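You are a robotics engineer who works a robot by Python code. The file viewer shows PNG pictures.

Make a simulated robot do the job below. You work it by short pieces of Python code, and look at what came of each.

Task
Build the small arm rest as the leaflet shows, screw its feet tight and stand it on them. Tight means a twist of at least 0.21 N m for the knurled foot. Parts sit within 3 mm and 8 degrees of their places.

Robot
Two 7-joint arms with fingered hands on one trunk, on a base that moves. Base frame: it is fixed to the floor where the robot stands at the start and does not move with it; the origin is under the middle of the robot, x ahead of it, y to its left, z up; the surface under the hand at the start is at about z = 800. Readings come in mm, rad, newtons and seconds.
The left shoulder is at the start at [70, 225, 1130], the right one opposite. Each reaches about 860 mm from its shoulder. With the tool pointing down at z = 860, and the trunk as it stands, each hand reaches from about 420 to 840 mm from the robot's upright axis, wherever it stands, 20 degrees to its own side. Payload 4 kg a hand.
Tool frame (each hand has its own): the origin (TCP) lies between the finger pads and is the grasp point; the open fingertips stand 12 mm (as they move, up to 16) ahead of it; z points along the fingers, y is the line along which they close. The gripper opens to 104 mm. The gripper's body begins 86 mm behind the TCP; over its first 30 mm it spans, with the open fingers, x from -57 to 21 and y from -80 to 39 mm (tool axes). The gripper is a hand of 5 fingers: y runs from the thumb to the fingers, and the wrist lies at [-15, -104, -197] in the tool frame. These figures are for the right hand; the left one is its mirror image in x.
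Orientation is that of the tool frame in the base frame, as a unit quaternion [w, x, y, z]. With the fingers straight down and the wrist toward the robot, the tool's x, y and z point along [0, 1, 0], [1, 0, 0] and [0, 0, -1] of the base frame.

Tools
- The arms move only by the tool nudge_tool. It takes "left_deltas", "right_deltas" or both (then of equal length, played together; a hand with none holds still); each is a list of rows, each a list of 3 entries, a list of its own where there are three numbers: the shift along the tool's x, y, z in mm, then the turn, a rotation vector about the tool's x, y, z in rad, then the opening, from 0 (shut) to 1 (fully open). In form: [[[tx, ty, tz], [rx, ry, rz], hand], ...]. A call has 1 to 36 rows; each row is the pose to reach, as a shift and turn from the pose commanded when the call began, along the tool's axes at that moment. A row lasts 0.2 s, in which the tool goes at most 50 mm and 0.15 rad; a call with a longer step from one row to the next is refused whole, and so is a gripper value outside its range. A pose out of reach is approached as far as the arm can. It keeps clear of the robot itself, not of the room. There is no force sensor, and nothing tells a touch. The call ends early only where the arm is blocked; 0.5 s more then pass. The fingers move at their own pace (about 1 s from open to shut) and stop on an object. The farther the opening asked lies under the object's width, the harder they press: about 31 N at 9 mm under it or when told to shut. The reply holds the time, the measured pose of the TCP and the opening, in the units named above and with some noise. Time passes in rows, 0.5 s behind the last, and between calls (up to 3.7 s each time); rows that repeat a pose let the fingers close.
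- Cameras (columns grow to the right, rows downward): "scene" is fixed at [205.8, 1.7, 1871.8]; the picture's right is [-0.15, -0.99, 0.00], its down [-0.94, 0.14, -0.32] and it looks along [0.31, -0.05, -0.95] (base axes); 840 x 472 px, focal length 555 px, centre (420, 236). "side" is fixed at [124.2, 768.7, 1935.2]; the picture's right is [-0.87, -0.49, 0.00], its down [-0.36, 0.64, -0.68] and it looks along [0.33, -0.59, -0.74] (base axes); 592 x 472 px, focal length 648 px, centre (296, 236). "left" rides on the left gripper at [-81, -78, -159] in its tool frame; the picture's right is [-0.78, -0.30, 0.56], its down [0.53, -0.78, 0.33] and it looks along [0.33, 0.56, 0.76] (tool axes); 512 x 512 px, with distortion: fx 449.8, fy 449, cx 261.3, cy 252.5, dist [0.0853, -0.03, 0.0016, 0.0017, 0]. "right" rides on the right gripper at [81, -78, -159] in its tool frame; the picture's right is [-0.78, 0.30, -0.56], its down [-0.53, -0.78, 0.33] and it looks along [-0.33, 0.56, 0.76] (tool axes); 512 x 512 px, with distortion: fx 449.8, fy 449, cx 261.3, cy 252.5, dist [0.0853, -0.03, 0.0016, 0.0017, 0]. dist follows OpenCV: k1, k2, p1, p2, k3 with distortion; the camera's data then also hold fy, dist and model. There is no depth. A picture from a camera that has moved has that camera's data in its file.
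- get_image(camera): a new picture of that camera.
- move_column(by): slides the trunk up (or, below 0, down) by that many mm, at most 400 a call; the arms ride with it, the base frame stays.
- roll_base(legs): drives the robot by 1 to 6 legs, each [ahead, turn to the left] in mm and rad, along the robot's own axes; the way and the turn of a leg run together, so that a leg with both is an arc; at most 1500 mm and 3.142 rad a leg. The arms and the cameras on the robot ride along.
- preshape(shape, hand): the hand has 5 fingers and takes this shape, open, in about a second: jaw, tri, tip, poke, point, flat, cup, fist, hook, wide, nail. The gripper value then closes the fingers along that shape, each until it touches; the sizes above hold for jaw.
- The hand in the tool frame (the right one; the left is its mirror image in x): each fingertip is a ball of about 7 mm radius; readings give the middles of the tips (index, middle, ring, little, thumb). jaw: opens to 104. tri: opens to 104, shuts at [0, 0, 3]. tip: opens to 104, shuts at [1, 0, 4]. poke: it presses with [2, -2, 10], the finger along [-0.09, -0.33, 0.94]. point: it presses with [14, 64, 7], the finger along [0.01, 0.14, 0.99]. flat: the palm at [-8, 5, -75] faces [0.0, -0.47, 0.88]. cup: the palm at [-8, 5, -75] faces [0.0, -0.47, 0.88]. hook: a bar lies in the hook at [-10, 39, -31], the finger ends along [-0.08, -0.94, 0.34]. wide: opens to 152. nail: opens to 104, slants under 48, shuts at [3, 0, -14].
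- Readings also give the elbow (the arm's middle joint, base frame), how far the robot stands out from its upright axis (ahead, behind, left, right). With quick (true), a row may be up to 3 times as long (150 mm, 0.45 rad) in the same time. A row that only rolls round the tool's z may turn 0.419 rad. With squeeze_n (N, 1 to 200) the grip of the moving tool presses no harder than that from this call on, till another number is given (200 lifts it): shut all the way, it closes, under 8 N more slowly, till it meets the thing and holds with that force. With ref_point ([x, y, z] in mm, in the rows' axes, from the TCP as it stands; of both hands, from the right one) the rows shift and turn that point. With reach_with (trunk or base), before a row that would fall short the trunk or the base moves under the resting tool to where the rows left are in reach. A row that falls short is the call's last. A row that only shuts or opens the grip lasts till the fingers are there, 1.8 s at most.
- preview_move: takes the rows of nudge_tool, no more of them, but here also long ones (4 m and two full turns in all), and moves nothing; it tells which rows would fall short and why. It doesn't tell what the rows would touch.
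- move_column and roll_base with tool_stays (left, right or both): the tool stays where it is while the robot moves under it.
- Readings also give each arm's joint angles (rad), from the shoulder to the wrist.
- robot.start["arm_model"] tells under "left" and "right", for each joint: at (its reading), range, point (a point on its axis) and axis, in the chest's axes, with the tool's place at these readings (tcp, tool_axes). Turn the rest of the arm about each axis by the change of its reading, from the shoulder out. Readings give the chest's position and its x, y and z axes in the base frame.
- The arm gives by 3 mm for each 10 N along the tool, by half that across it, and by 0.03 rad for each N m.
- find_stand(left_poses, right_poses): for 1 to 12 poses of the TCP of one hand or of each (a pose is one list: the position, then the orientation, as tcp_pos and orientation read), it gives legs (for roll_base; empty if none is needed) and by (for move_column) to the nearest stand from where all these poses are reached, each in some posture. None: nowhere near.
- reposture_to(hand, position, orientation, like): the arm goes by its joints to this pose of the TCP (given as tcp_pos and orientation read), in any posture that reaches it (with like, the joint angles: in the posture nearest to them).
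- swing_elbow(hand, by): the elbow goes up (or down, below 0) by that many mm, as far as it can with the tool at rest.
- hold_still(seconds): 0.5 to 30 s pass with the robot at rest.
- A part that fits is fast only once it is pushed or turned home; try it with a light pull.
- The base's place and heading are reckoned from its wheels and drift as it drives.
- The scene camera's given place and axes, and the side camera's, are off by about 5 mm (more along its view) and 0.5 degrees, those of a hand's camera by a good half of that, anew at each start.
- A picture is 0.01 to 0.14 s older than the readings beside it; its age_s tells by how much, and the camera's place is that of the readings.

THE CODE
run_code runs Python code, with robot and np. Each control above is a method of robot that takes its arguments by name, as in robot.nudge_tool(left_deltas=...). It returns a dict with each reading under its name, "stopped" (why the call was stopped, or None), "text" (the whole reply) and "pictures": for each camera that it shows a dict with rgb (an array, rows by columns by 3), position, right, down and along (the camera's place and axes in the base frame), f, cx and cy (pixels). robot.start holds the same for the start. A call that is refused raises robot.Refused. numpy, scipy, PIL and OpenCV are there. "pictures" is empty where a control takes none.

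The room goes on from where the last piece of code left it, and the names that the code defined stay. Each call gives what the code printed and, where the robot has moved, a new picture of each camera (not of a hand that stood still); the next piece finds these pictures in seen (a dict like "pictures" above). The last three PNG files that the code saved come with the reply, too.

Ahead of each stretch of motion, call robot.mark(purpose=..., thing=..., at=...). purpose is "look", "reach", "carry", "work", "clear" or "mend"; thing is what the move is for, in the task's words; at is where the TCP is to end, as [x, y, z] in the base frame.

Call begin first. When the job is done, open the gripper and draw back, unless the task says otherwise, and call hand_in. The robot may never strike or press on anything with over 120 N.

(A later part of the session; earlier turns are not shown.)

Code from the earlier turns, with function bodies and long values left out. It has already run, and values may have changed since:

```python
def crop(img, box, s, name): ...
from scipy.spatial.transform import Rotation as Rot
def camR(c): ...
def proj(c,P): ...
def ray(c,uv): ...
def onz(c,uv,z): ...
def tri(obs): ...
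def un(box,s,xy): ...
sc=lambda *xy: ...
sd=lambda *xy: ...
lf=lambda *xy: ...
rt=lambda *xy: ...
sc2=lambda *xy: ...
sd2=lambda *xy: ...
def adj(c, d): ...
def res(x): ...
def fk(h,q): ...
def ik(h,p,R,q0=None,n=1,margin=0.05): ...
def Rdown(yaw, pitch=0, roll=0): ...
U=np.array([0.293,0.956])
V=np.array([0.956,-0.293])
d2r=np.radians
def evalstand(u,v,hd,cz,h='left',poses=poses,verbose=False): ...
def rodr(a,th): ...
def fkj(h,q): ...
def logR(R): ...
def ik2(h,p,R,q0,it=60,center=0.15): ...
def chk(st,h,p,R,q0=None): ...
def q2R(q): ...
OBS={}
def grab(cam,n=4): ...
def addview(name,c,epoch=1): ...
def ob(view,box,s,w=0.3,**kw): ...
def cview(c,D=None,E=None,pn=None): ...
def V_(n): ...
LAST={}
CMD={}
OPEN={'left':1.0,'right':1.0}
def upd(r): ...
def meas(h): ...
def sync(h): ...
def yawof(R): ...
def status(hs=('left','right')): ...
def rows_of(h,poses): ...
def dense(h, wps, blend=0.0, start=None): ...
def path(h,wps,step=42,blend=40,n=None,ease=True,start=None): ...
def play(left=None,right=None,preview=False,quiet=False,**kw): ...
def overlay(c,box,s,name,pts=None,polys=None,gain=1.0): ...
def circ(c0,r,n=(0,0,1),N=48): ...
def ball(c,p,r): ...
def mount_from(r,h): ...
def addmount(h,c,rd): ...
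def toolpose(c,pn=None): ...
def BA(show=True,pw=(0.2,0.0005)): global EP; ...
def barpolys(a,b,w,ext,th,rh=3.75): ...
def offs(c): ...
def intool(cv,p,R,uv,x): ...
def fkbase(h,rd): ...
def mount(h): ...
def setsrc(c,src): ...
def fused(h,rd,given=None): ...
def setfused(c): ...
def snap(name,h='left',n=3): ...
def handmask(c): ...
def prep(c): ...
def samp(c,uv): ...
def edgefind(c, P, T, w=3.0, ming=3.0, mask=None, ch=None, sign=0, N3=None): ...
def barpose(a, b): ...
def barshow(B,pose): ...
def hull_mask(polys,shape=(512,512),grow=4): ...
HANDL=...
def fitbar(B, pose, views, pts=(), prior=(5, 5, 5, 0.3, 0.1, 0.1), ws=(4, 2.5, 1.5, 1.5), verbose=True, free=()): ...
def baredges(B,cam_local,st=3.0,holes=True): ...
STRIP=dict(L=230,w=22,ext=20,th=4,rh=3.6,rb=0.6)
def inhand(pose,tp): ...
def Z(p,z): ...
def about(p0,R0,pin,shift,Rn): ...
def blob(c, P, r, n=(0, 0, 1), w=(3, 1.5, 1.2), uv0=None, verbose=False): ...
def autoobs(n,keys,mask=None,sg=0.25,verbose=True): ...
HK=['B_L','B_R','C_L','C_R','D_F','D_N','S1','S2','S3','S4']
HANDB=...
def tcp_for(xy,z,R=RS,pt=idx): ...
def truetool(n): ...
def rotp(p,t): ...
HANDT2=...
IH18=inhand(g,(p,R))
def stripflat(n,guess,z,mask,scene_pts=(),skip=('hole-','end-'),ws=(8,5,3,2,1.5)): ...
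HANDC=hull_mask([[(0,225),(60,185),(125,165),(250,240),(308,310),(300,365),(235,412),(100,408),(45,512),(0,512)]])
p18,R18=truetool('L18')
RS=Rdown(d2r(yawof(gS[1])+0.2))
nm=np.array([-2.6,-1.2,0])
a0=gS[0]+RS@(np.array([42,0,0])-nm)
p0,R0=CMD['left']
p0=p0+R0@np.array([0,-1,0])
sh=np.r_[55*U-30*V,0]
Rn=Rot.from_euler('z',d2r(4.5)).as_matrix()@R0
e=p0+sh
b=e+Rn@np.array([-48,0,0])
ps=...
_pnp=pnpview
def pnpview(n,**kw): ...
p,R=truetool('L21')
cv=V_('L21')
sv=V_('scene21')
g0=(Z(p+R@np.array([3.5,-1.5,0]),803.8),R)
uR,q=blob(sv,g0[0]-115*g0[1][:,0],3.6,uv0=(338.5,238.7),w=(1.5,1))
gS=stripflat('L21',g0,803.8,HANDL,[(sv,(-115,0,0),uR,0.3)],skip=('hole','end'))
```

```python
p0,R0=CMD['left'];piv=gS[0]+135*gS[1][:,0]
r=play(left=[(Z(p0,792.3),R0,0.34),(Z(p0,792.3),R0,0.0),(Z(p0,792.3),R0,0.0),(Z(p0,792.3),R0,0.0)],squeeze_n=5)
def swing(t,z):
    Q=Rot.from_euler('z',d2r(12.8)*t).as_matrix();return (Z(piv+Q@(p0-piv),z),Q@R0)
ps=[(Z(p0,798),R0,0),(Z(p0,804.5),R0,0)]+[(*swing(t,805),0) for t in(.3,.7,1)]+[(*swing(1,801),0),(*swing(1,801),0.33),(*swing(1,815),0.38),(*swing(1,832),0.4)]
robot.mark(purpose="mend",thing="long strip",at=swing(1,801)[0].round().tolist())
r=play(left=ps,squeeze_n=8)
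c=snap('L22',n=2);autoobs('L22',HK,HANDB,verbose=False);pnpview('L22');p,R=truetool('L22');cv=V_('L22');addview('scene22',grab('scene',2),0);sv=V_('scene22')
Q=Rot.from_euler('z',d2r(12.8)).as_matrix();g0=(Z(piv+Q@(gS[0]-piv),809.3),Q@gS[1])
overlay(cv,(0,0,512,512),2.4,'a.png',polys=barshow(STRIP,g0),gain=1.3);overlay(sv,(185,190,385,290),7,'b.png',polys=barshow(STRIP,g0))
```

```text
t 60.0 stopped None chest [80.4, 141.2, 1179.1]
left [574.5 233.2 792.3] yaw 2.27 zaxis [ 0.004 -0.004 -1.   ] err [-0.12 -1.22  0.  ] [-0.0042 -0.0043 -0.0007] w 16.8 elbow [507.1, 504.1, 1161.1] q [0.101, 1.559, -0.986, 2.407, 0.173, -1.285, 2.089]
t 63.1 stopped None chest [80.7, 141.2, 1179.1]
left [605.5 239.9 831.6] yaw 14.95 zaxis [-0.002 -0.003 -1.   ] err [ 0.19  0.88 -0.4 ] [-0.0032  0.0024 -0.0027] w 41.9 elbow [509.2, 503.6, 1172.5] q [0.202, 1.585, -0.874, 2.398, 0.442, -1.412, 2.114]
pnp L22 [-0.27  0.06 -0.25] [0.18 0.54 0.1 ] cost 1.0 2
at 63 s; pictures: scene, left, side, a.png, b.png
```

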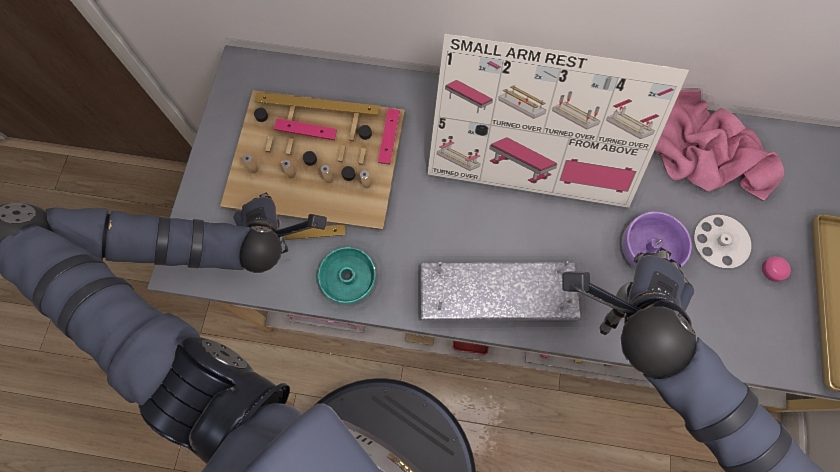

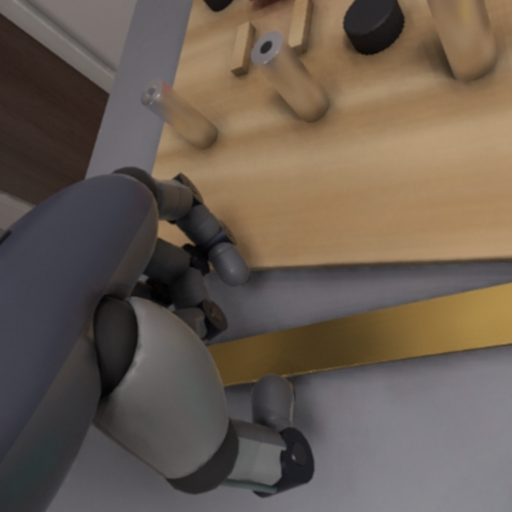

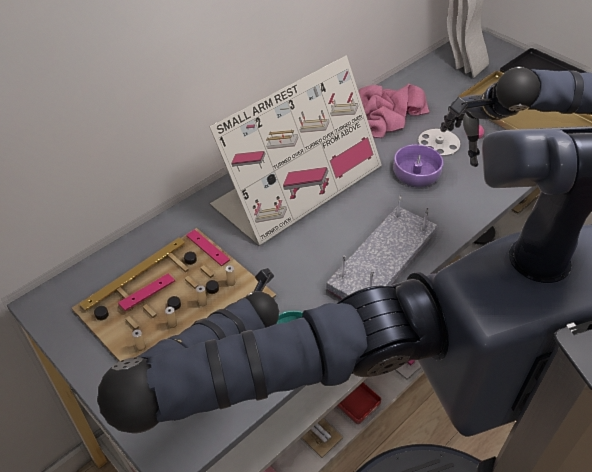

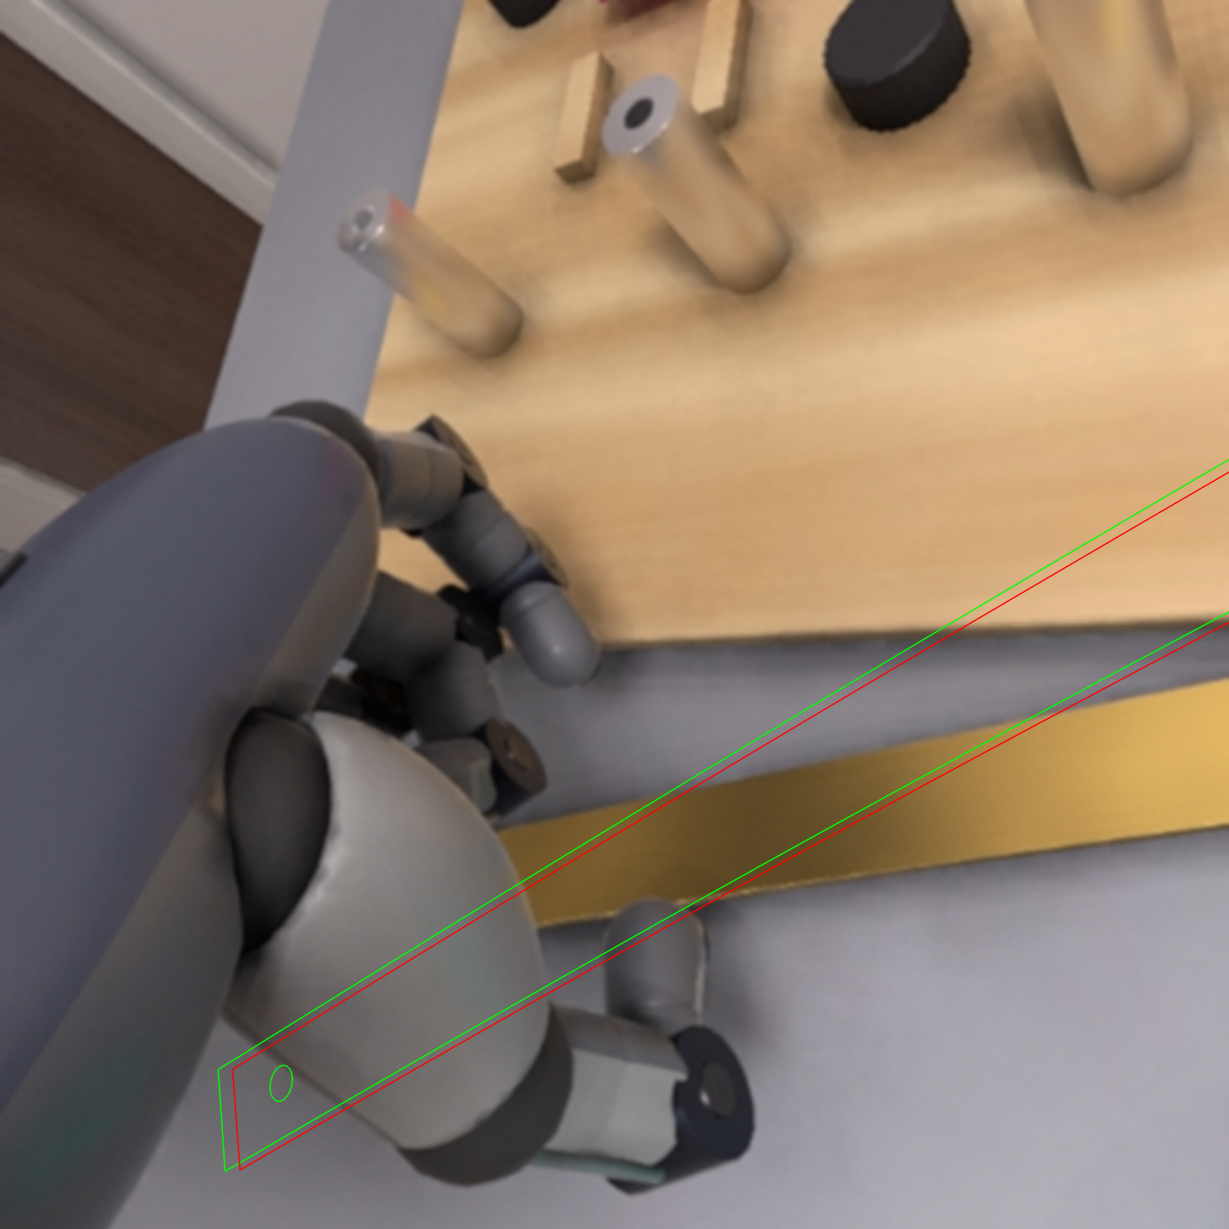

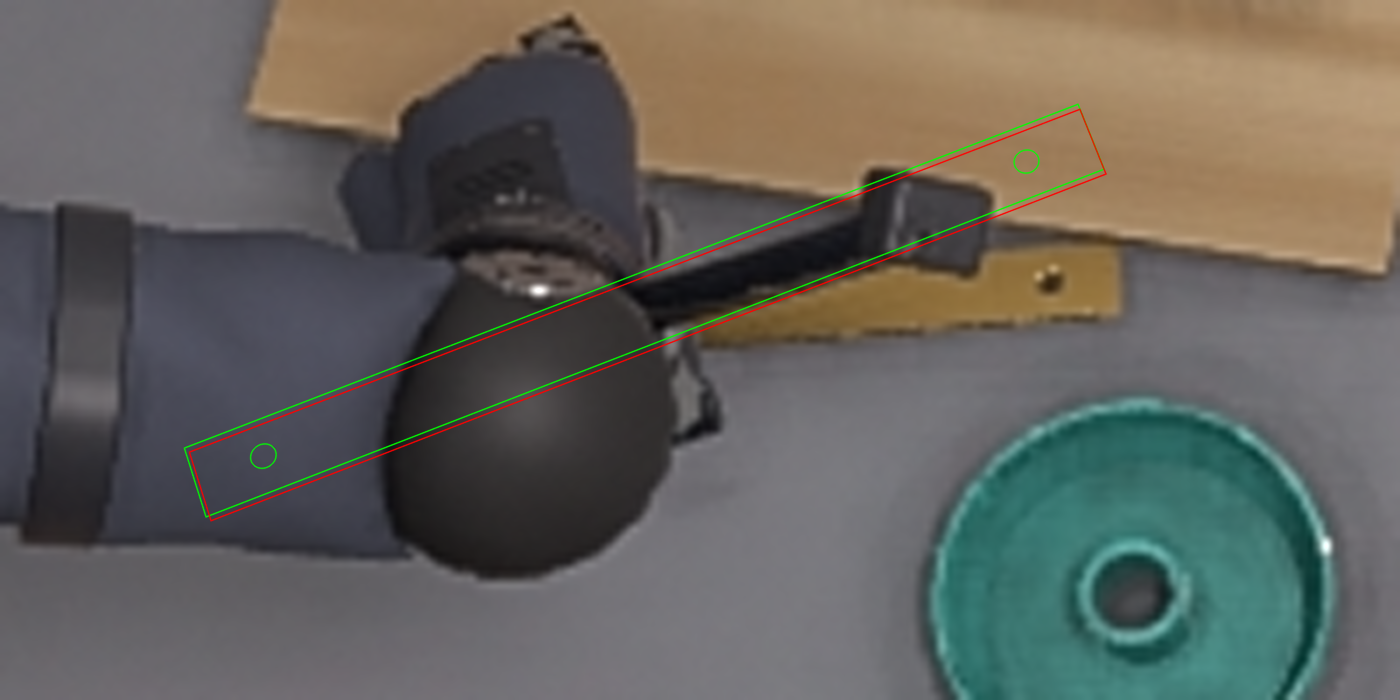

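```python
uR=un((185,190),7,(1049,280));hR=onz(sv,uR,803.8);Rg=Rdown(d2r(-5));g0=(hR+115*Rg[:,0],Rg)
gS=stripflat('L22',g0,803.8,HANDL,[(sv,(-115,0,0),uR,0.3)],skip=('hole','end'),ws=(12,8,5,3,2,1.5));inhand(gS,(p,R))
overlay(cv,(30,120,512,512),2.6,'a.png',polys=barshow(STRIP,gS),gain=1.3)
def edgegap(g,x):
    q=g[0]+g[1]@np.array([x,11,0]);d=g[1][:2,1];ve=lambda u:547.1+(391.8-u)*0.0156
    return (ve(q[:2]@U)-q[:2]@V)/(d@V)
print([(x,round(edgegap(gS,x),1)) for x in(-135,-30,0,50,70)])
```

```text
left side-1 4 outward px median -0.51 sd 1.21
    left side+1 41 outward px median 0.00 sd 0.12
    pt scene (-115, 0, 0) [0.01 0.24]
    sd [0.6  0.05 0.01] [0.01 0.01 0.05]
strip [605.57 244.26 803.8 ] yaw -2.98 uv 410.9 507.4
in hand [ 5.53  0.51 27.43] deg [-0.13  0.1  17.94]
[(-135, np.float64(-2.1)), (-30, np.float64(22.6)), (0, np.float64(29.6)), (50, np.float64(41.4)), (70, np.float64(46.1))]
at 63 s; pictures: a.png
```

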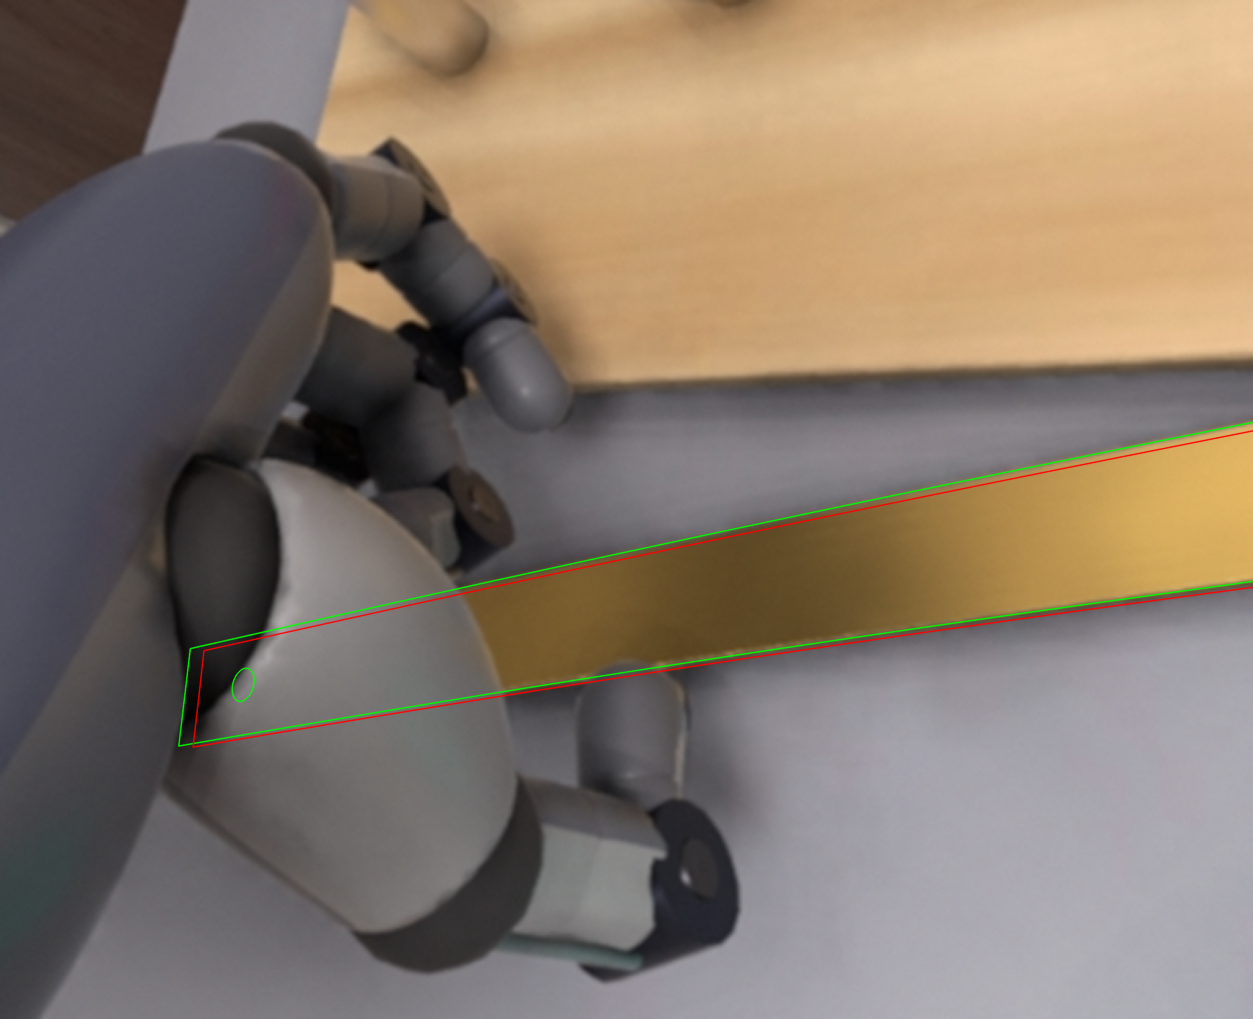

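```python
RS=Rdown(d2r(yawof(gS[1])+0.2));piv=gS[0]+RS@np.array([-135,11,0])
a0=gS[0]+RS@(np.array([58,-1,0])-nm)
def rot_about(piv,p,R,deg,z):
    Q=Rot.from_euler('z',d2r(deg)).as_matrix();return Z(piv+Q@(p-piv),z),Q@R
cN,RN=rot_about(piv,gS[0],RS,10,0);b=cN+RN@(np.array([-40,0,0])-nm)
robot.mark(purpose="mend",thing="long strip",at=Z(b,793).round().tolist())
ps=path('left',[(Z(a0,815),RS,0.33)],step=40)+[(Z(a0,802),RS,0.33),(Z(a0,794.3),RS,0.33)]
ps+=[(*rot_about(piv,a0,RS,d,794.3),0.33) for d in(3,7,10.3,11.5)]+[(*rot_about(piv,a0,RS,10,796),0.33)]
ps+=path('left',[(Z(b,796.5),RN,0.33)],start=ps[-1],step=42)
r=play(left=ps)
c=snap('L23',n=2);autoobs('L23',HK,HANDB,verbose=False);pnpview('L23');p,R=truetool('L23');cv=V_('L23')
gS=stripflat('L23',(cN,RN),803.8,HANDL,skip=('hole+','end+'),ws=(12,8,5,3,2,1.5));inhand(gS,(p,R))
overlay(cv,(30,120,512,512),2.6,'a.png',polys=barshow(STRIP,gS),gain=1.3);print([(x,round(edgegap(gS,x),1)) for x in(-135,-40,0)])
```

```text
t 66.2 stopped None chest [81.0, 140.9, 1179.2]
left [589.8 203.8 795.7] yaw 7.22 zaxis [ 0.004  0.007 -1.   ] err [ 1.78 -0.68 -0.8 ] [ 0.0073 -0.0038 -0.    ] w 34.2 elbow [518.9, 488.7, 1113.8] q [0.232, 1.412, -0.97, 2.36, 0.279, -1.452, 2.016]
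pnp L23 [-0.16  0.69 -0.01] [0.25 0.12 0.86] cost 1.7 1
    left side-1 35 outward px median -0.07 sd 0.11
    left end-1 13 outward px median -0.02 sd 0.11
    left hole-1 10 outward px median 0.81 sd 0.60
    sd [0.03 0.05 0.01] [0.01 0.01 0.03]
strip [585.76 243.9  803.8 ] yaw 4.74 uv 404.8 488.5
in hand [39.28  0.84 -7.51] deg [ 0.29 -0.33  2.48]
[(-135, np.float64(-0.0)), (-40, np.float64(36.4)), (0, np.float64(51.8))]
at 66 s; pictures: scene, left, side, a.png
```

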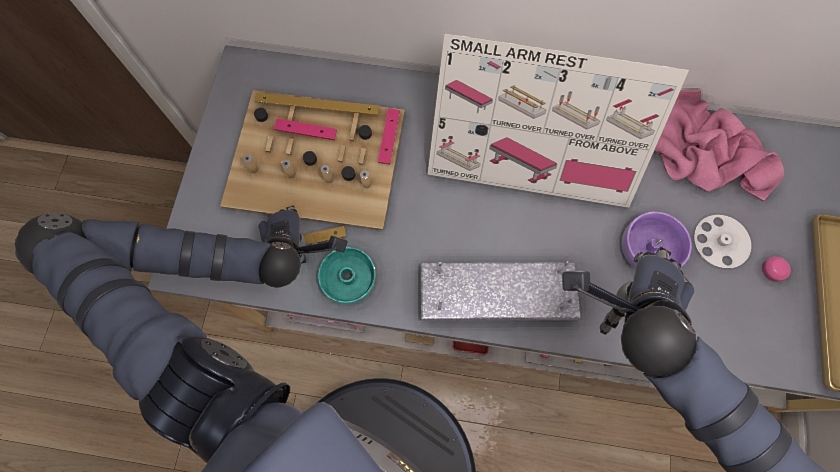

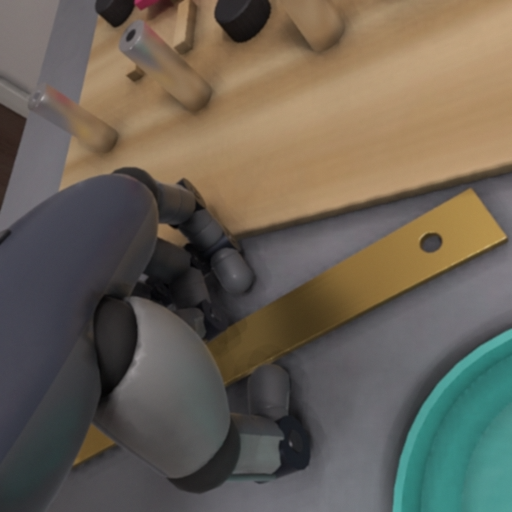

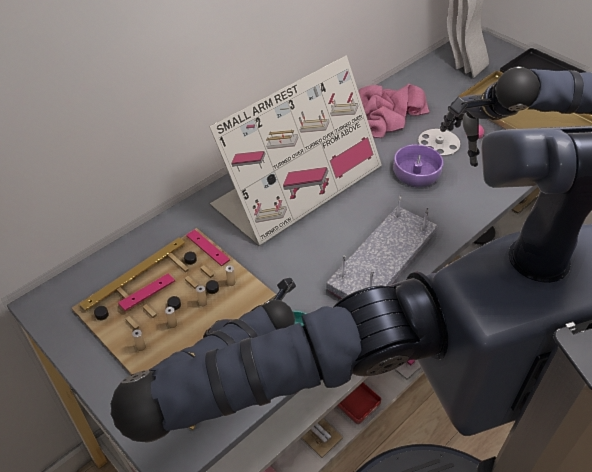

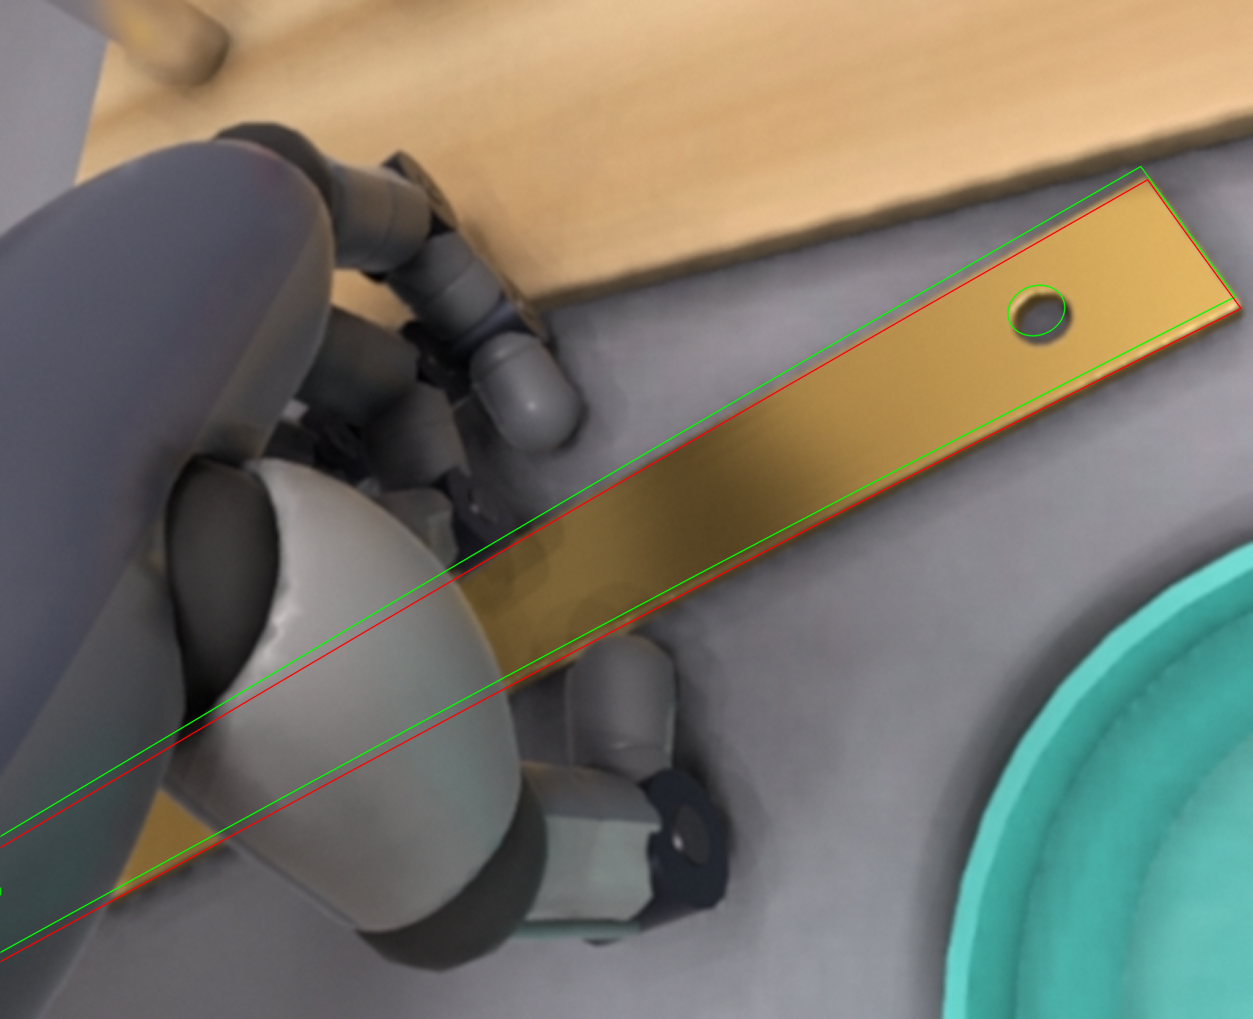

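```python
p0,R0=CMD['left'];R0=Rdown(d2r(4.9));p0=p0+R0@np.array([0,-1.0,0])
r=play(left=[(Z(p0,792.0),R0,0.33),(Z(p0,792.0),R0,0.0),(Z(p0,792.0),R0,0.0),(Z(p0,792.0),R0,0.0)],squeeze_n=5)
r=play(left=[(Z(p0,798),R0,0),(Z(p0,806),R0,0)],squeeze_n=8)
c=snap('L24',n=1);p,R=truetool('L24');cv=V_('L24')
g=(p+R@np.array([39,-1,-6.5]),R@Rot.from_euler('Y',-d2r(4.2)).as_matrix())
overlay(cv,(30,120,512,512),2.6,'a.png',polys=barshow(STRIP,g),gain=1.3)
g=fitbar(STRIP,g,[(cv,HANDL,('hole+','end+'),0.4)],prior=(3,3,2,.05,.1,.1),ws=(10,6,4,2.5,1.5,1.5));inhand(g,(p,R));print(g[0]-135*g[1][:,0],g[0]+135*g[1][:,0])
overlay(cv,(30,120,512,512),2.6,'b.png',polys=barshow(STRIP,g),gain=1.3)
```

```text
t 67.7 stopped None chest [80.7, 141.3, 1179.1]
left [588.3 203.9 792.6] yaw 4.94 zaxis [ 0.004 -0.001 -1.   ] err [ 1.27 -0.49  0.6 ] [-0.0012 -0.0043  0.0008] w 18.7 elbow [516.2, 491.1, 1118.9] q [0.216, 1.426, -0.981, 2.358, 0.253, -1.405, 2.009]
t 68.5 stopped None chest [80.6, 141.2, 1179.1]
left [586.8 203.5 804.6] yaw 4.94 zaxis [ 0.004 -0.001 -1.   ] err [-0.23 -0.89 -1.4 ] [-0.0012 -0.0043  0.0008] w 15.3 elbow [514.6, 495.1, 1130.0] q [0.23, 1.452, -0.963, 2.389, 0.288, -1.417, 2.002]
    left side-1 44 outward px median 0.04 sd 0.47
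    left side+1 28 outward px median -0.03 sd 0.27
    left end-1 13 outward px median -0.10 sd 0.40
    left hole-1 20 outward px median -0.02 sd 0.15
    sd [0.05 0.64 1.42] [0.77 0.63 0.26]
in hand [38.38  0.97 -2.71] deg [-2.42 -5.55  1.35]
[593.56 107.99 821.16] [577.35 376.2  794.71]
at 69 s; pictures: scene, left, side, a.png, b.png
```

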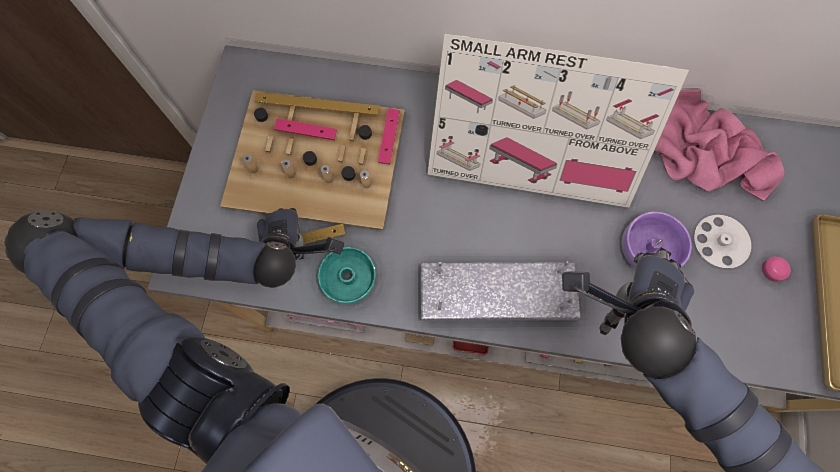

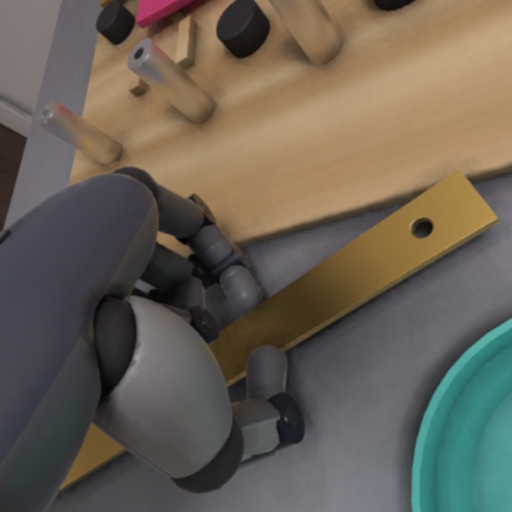

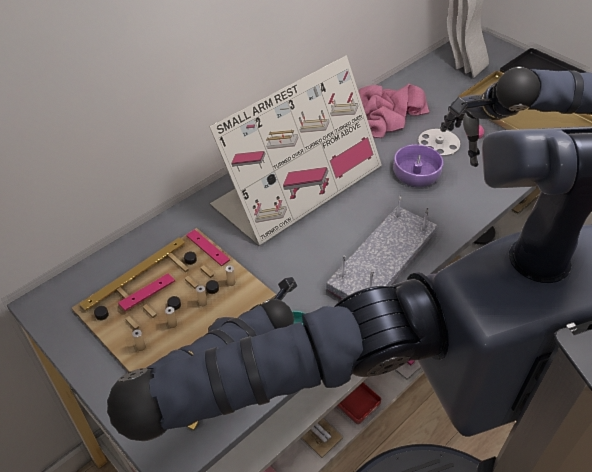

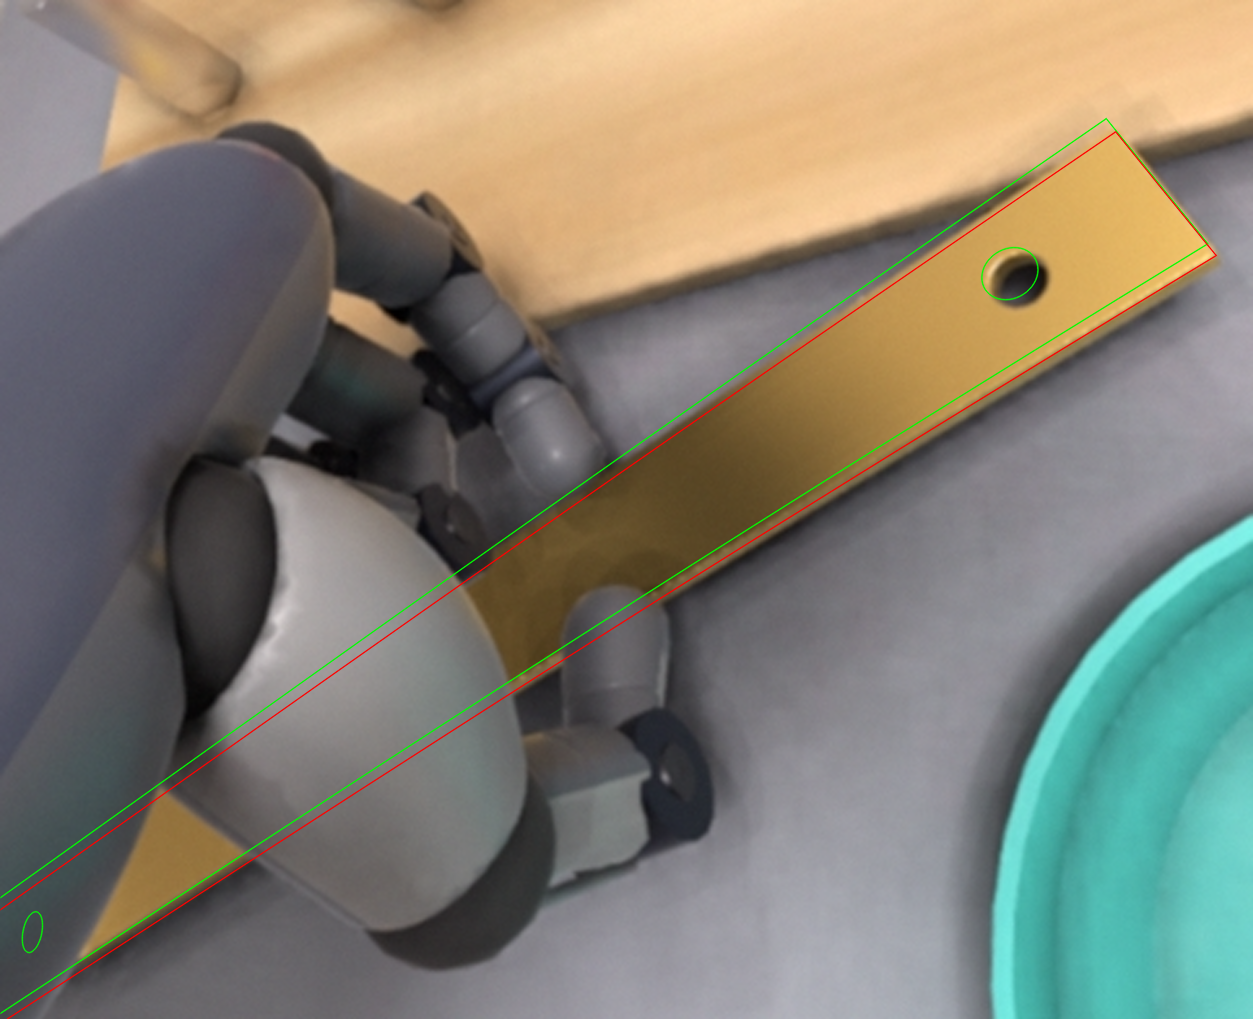

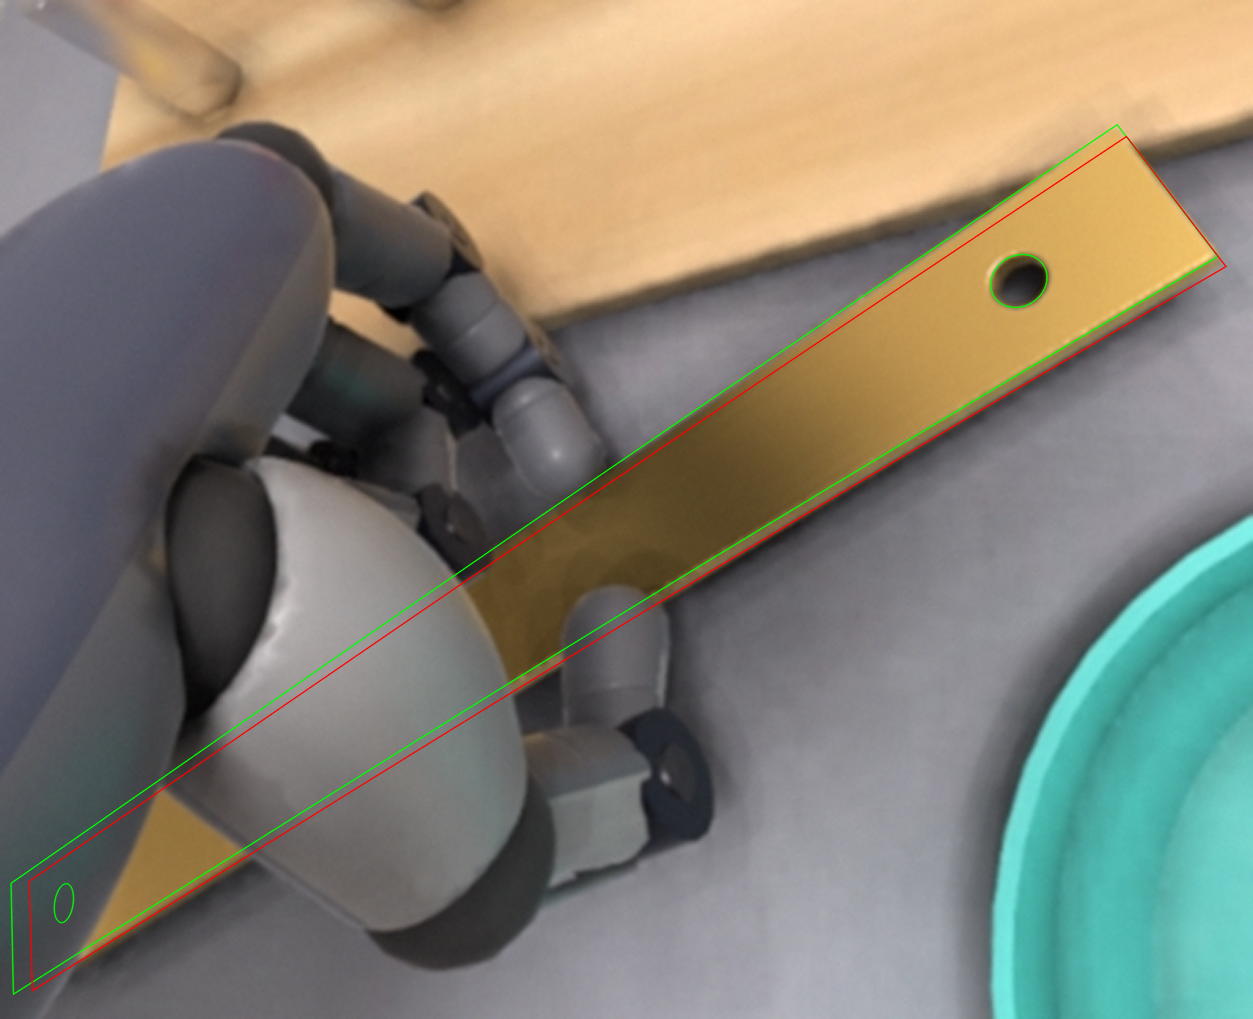

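```python
p0,R0=CMD['left'];piv=g[0]+135*g[1][:,0]
ps=[(*rot_about(piv,p0,R0,d,806.5),0) for d in(3,6.5,8.6)]+[(*rot_about(piv,p0,R0,8.6,802.3),0),(*rot_about(piv,p0,R0,8.6,802.3),0.33),(*rot_about(piv,p0,R0,8.6,815),0.38)]
cN,RN=rot_about(piv,g[0],R0,8.6,809.3)
ps+=[(Z(cN,833),RN,0.4)]
r=play(left=ps)
c=snap('L25',n=2);autoobs('L25',HK,HANDB,verbose=False);pnpview('L25');p,R=truetool('L25');cv=V_('L25');addview('scene25',grab('scene',2),0);sv=V_('scene25')
g0=(cN,RN)
overlay(cv,(0,0,512,512),2.4,'a.png',polys=barshow(STRIP,g0),gain=1.3);overlay(sv,(185,190,385,290),7,'b.png',polys=barshow(STRIP,g0))
```

```text
t 71.3 stopped None chest [79.7, 141.1, 1180.1]
left [605.7 242.8 832.3] yaw 13.23 zaxis [-0.001 -0.004 -1.   ] err [ 0.28 -2.02 -0.7 ] [-0.0044  0.0009 -0.0046] w 40.6 elbow [509.0, 503.6, 1184.4] q [0.225, 1.625, -0.925, 2.41, 0.422, -1.361, 2.119]
pnp L25 [-0.16  0.58  0.03] [0.67 0.06 0.52] cost 1.6 2
at 71 s; pictures: scene, left, side, a.png, b.png
```

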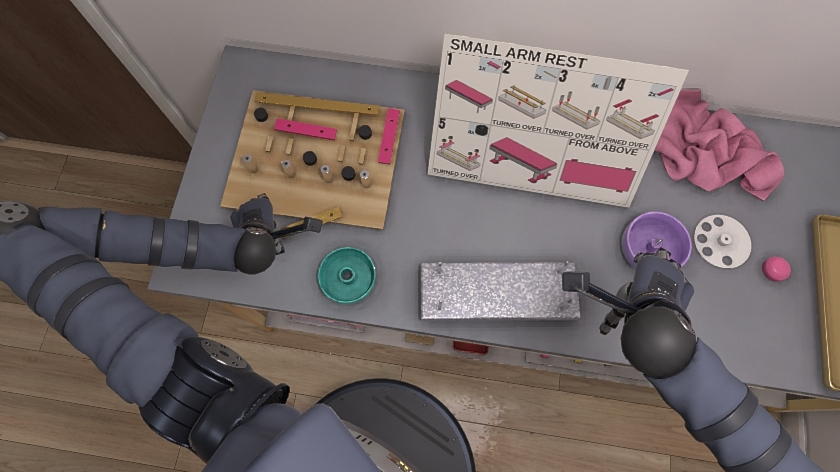

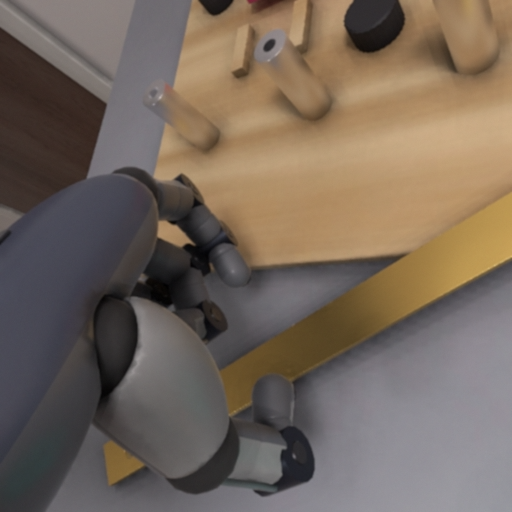

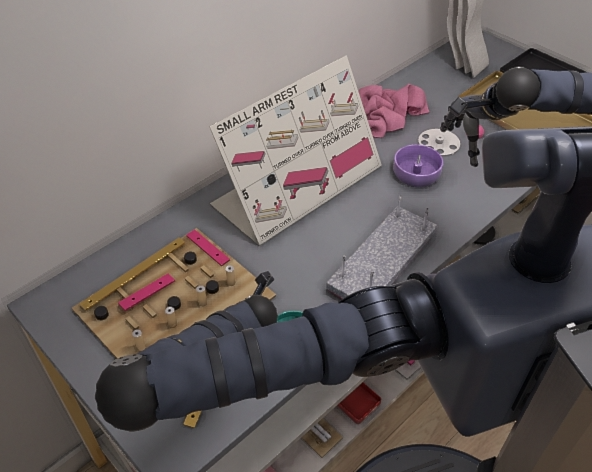

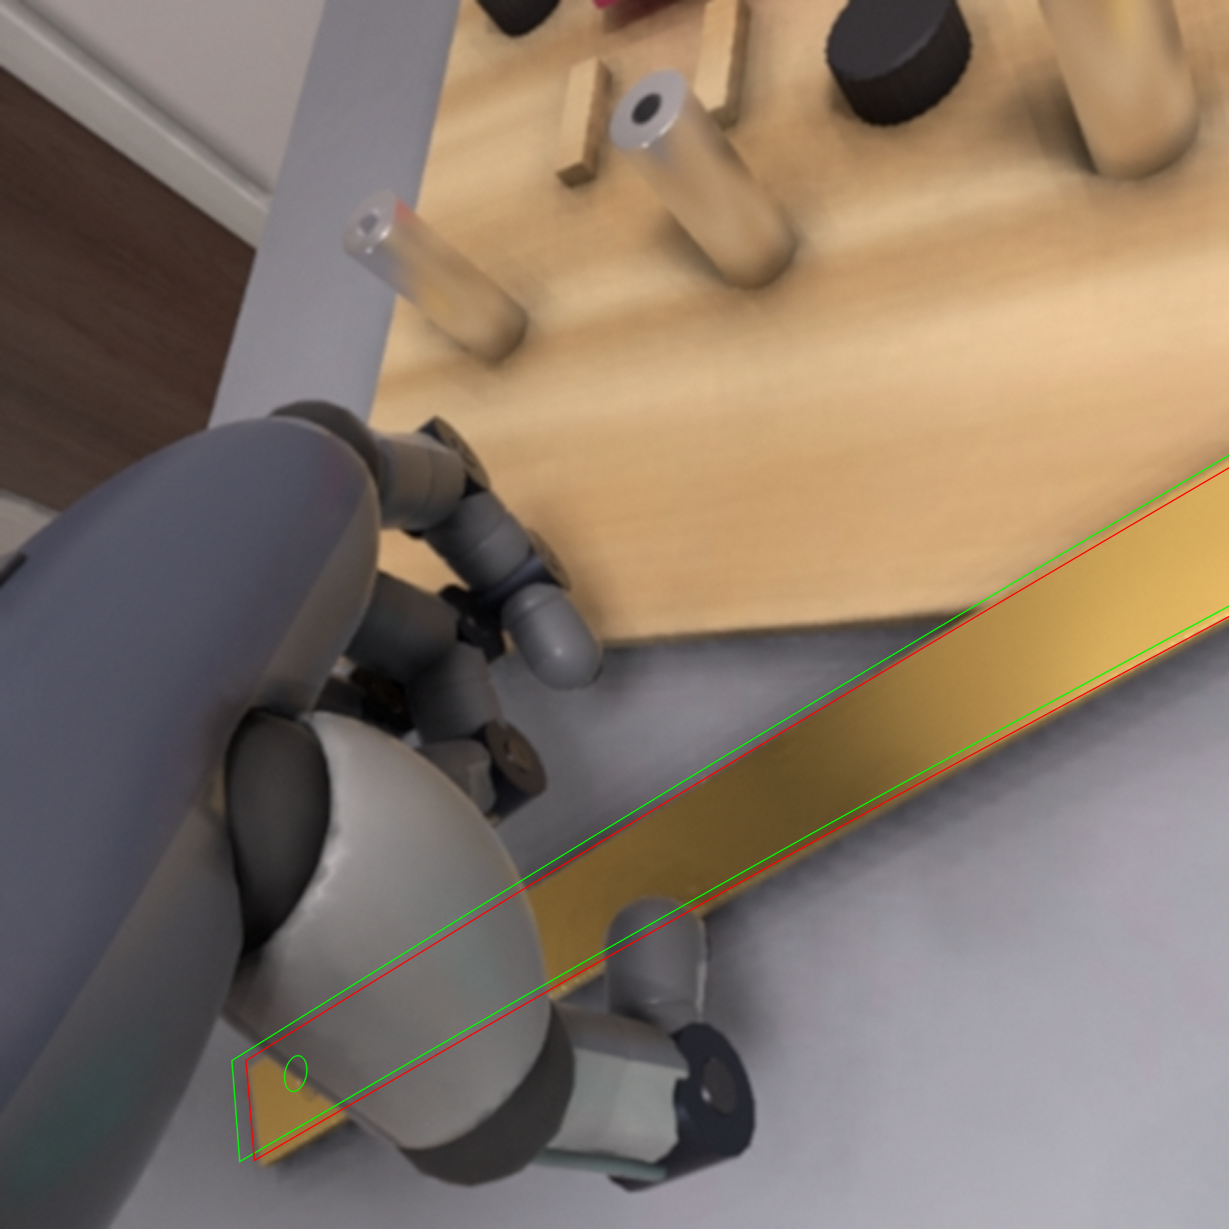

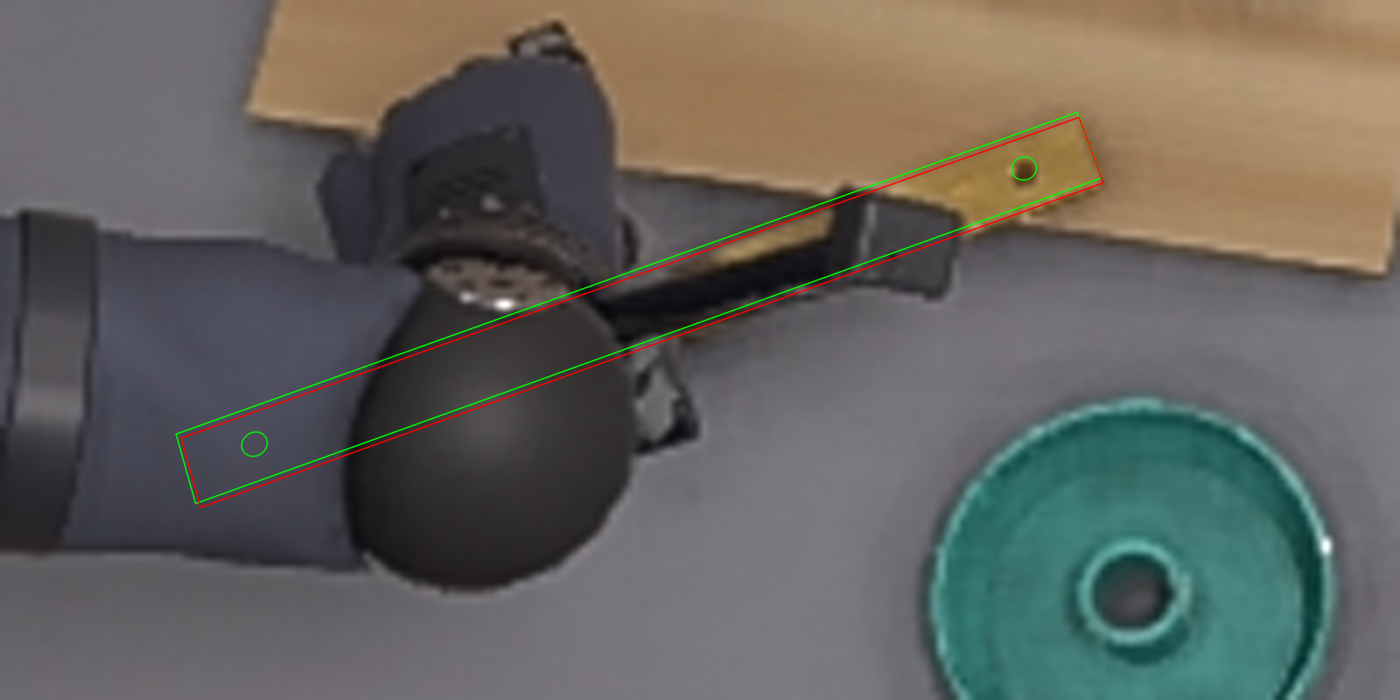

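```python
Ue=np.r_[U+V*(-0.0156),0];Ue/=np.linalg.norm(Ue)
tilt=Rot.from_rotvec(Ue*d2r(-4.0)).as_matrix()
g0=(cN,tilt@RN);print(g0[1][2])
uR=un((185,190),7,(1024,171))
gS=fitbar(STRIP,g0,[(cv,HANDL,('hole','end-'),0.4)],[(sv,(-115,0,0),uR,0.3)],prior=(3,5,.5,.004,.002,.1),ws=(8,5,3,2,1.5));print(gS[0],yawof(gS[1]),gS[1][2]);inhand(gS,(p,R))
robot.mark(purpose="reach",thing="long strip",at=Z(gS[0],811).round().tolist())
r=upd(robot.preshape(shape='tri',hand='left'));OPEN['left']=1.0
RS=gS[1];gp=gS[0]+RS@np.array([0,1.0,-2.3])
ps=[(gp+[0,0,20],RS,0.33)]*2+[(gp+[0,0,13],RS,0.33),(gp+[0,0,4],RS,0.33)]
r=play(left=ps);print(LAST['left_fingertips'])
c=snap('L26',n=2);autoobs('L26',HK,HANDB,verbose=False);pnpview('L26');p,R=truetool('L26');cv=V_('L26')
gS=fitbar(STRIP,gS,[(cv,HANDT2,('hole-','end-'),0.4),(V_('L25'),HANDL,('hole','end-'),0.4)],[(sv,(-115,0,0),uR,0.3)],prior=(3,5,.5,.004,.002,.1),ws=(5,3,2,1.5));print(gS[0],yawof(gS[1]),gS[1][2]);t,Qh=inhand(gS,(p,R))
overlay(cv,(30,120,512,512),2.6,'a.png',polys=barshow(STRIP,gS),gain=1.3)
```

```text
[-0.03  0.06 -1.  ]
    left side-1 34 outward px median -0.01 sd 0.11
    left side+1 41 outward px median 0.02 sd 0.23
    left end+1 13 outward px median 0.00 sd 0.10
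    pt scene (-115, 0, 0) [ 4.92 -1.64]
    sd [0.76 0.17 0.5 ] [0.23 0.12 0.04]
[604.95 255.81 799.94] 13.445614435478653 [-0.03  0.06 -1.  ]
in hand [12.04  2.3  32.58] deg [-3.53 -1.78 -0.13]
t 73.6 stopped None chest [77.3, 140.4, 1179.5]
left [604.6 253.3 813.4] yaw 13.22 zaxis [ 0.06  -0.027 -0.998] err [-1.17 -2.79  7.1 ] [-0.0078  0.0063 -0.0042] w 39.6 elbow [504.9, 504.8, 1178.7] q [0.164, 1.616, -0.995, 2.386, 0.248, -1.325, 2.232]
[[-8.6, 23.8, 4.2], [8.5, 25.6, 4.4], [25.3, -7.0, -55.2], [36.1, -8.6, -62.0], [1.7, -30.1, 2.9]]
pnp L26 [-0.02  0.69  0.64] [ 0.75 -0.63  0.7 ] cost 3.1 1
    left side-1 36 outward px median -0.03 sd 0.10
    left side+1 45 outward px median 0.01 sd 0.24
    left end+1 6 outward px median 0.02 sd 0.84
    left hole+1 12 outward px median 0.43 sd 0.61
    left side-1 32 outward px median 0.00 sd 0.13
    left side+1 40 outward px median -0.05 sd 0.23
    left end+1 7 outward px median 0.03 sd 1.02
    pt scene (-115, 0, 0) [-0.12  0.43]
    sd [0.59 0.13 0.34] [0.35 0.17 0.08]
[604.07 244.03 809.84] 13.02708296648641 [-0.04 -0.12 -0.99]
in hand [-9.76 -2.77  3.98] deg [ 9.74  0.09 -0.08]
at 74 s; pictures: scene, left, side, a.png
```

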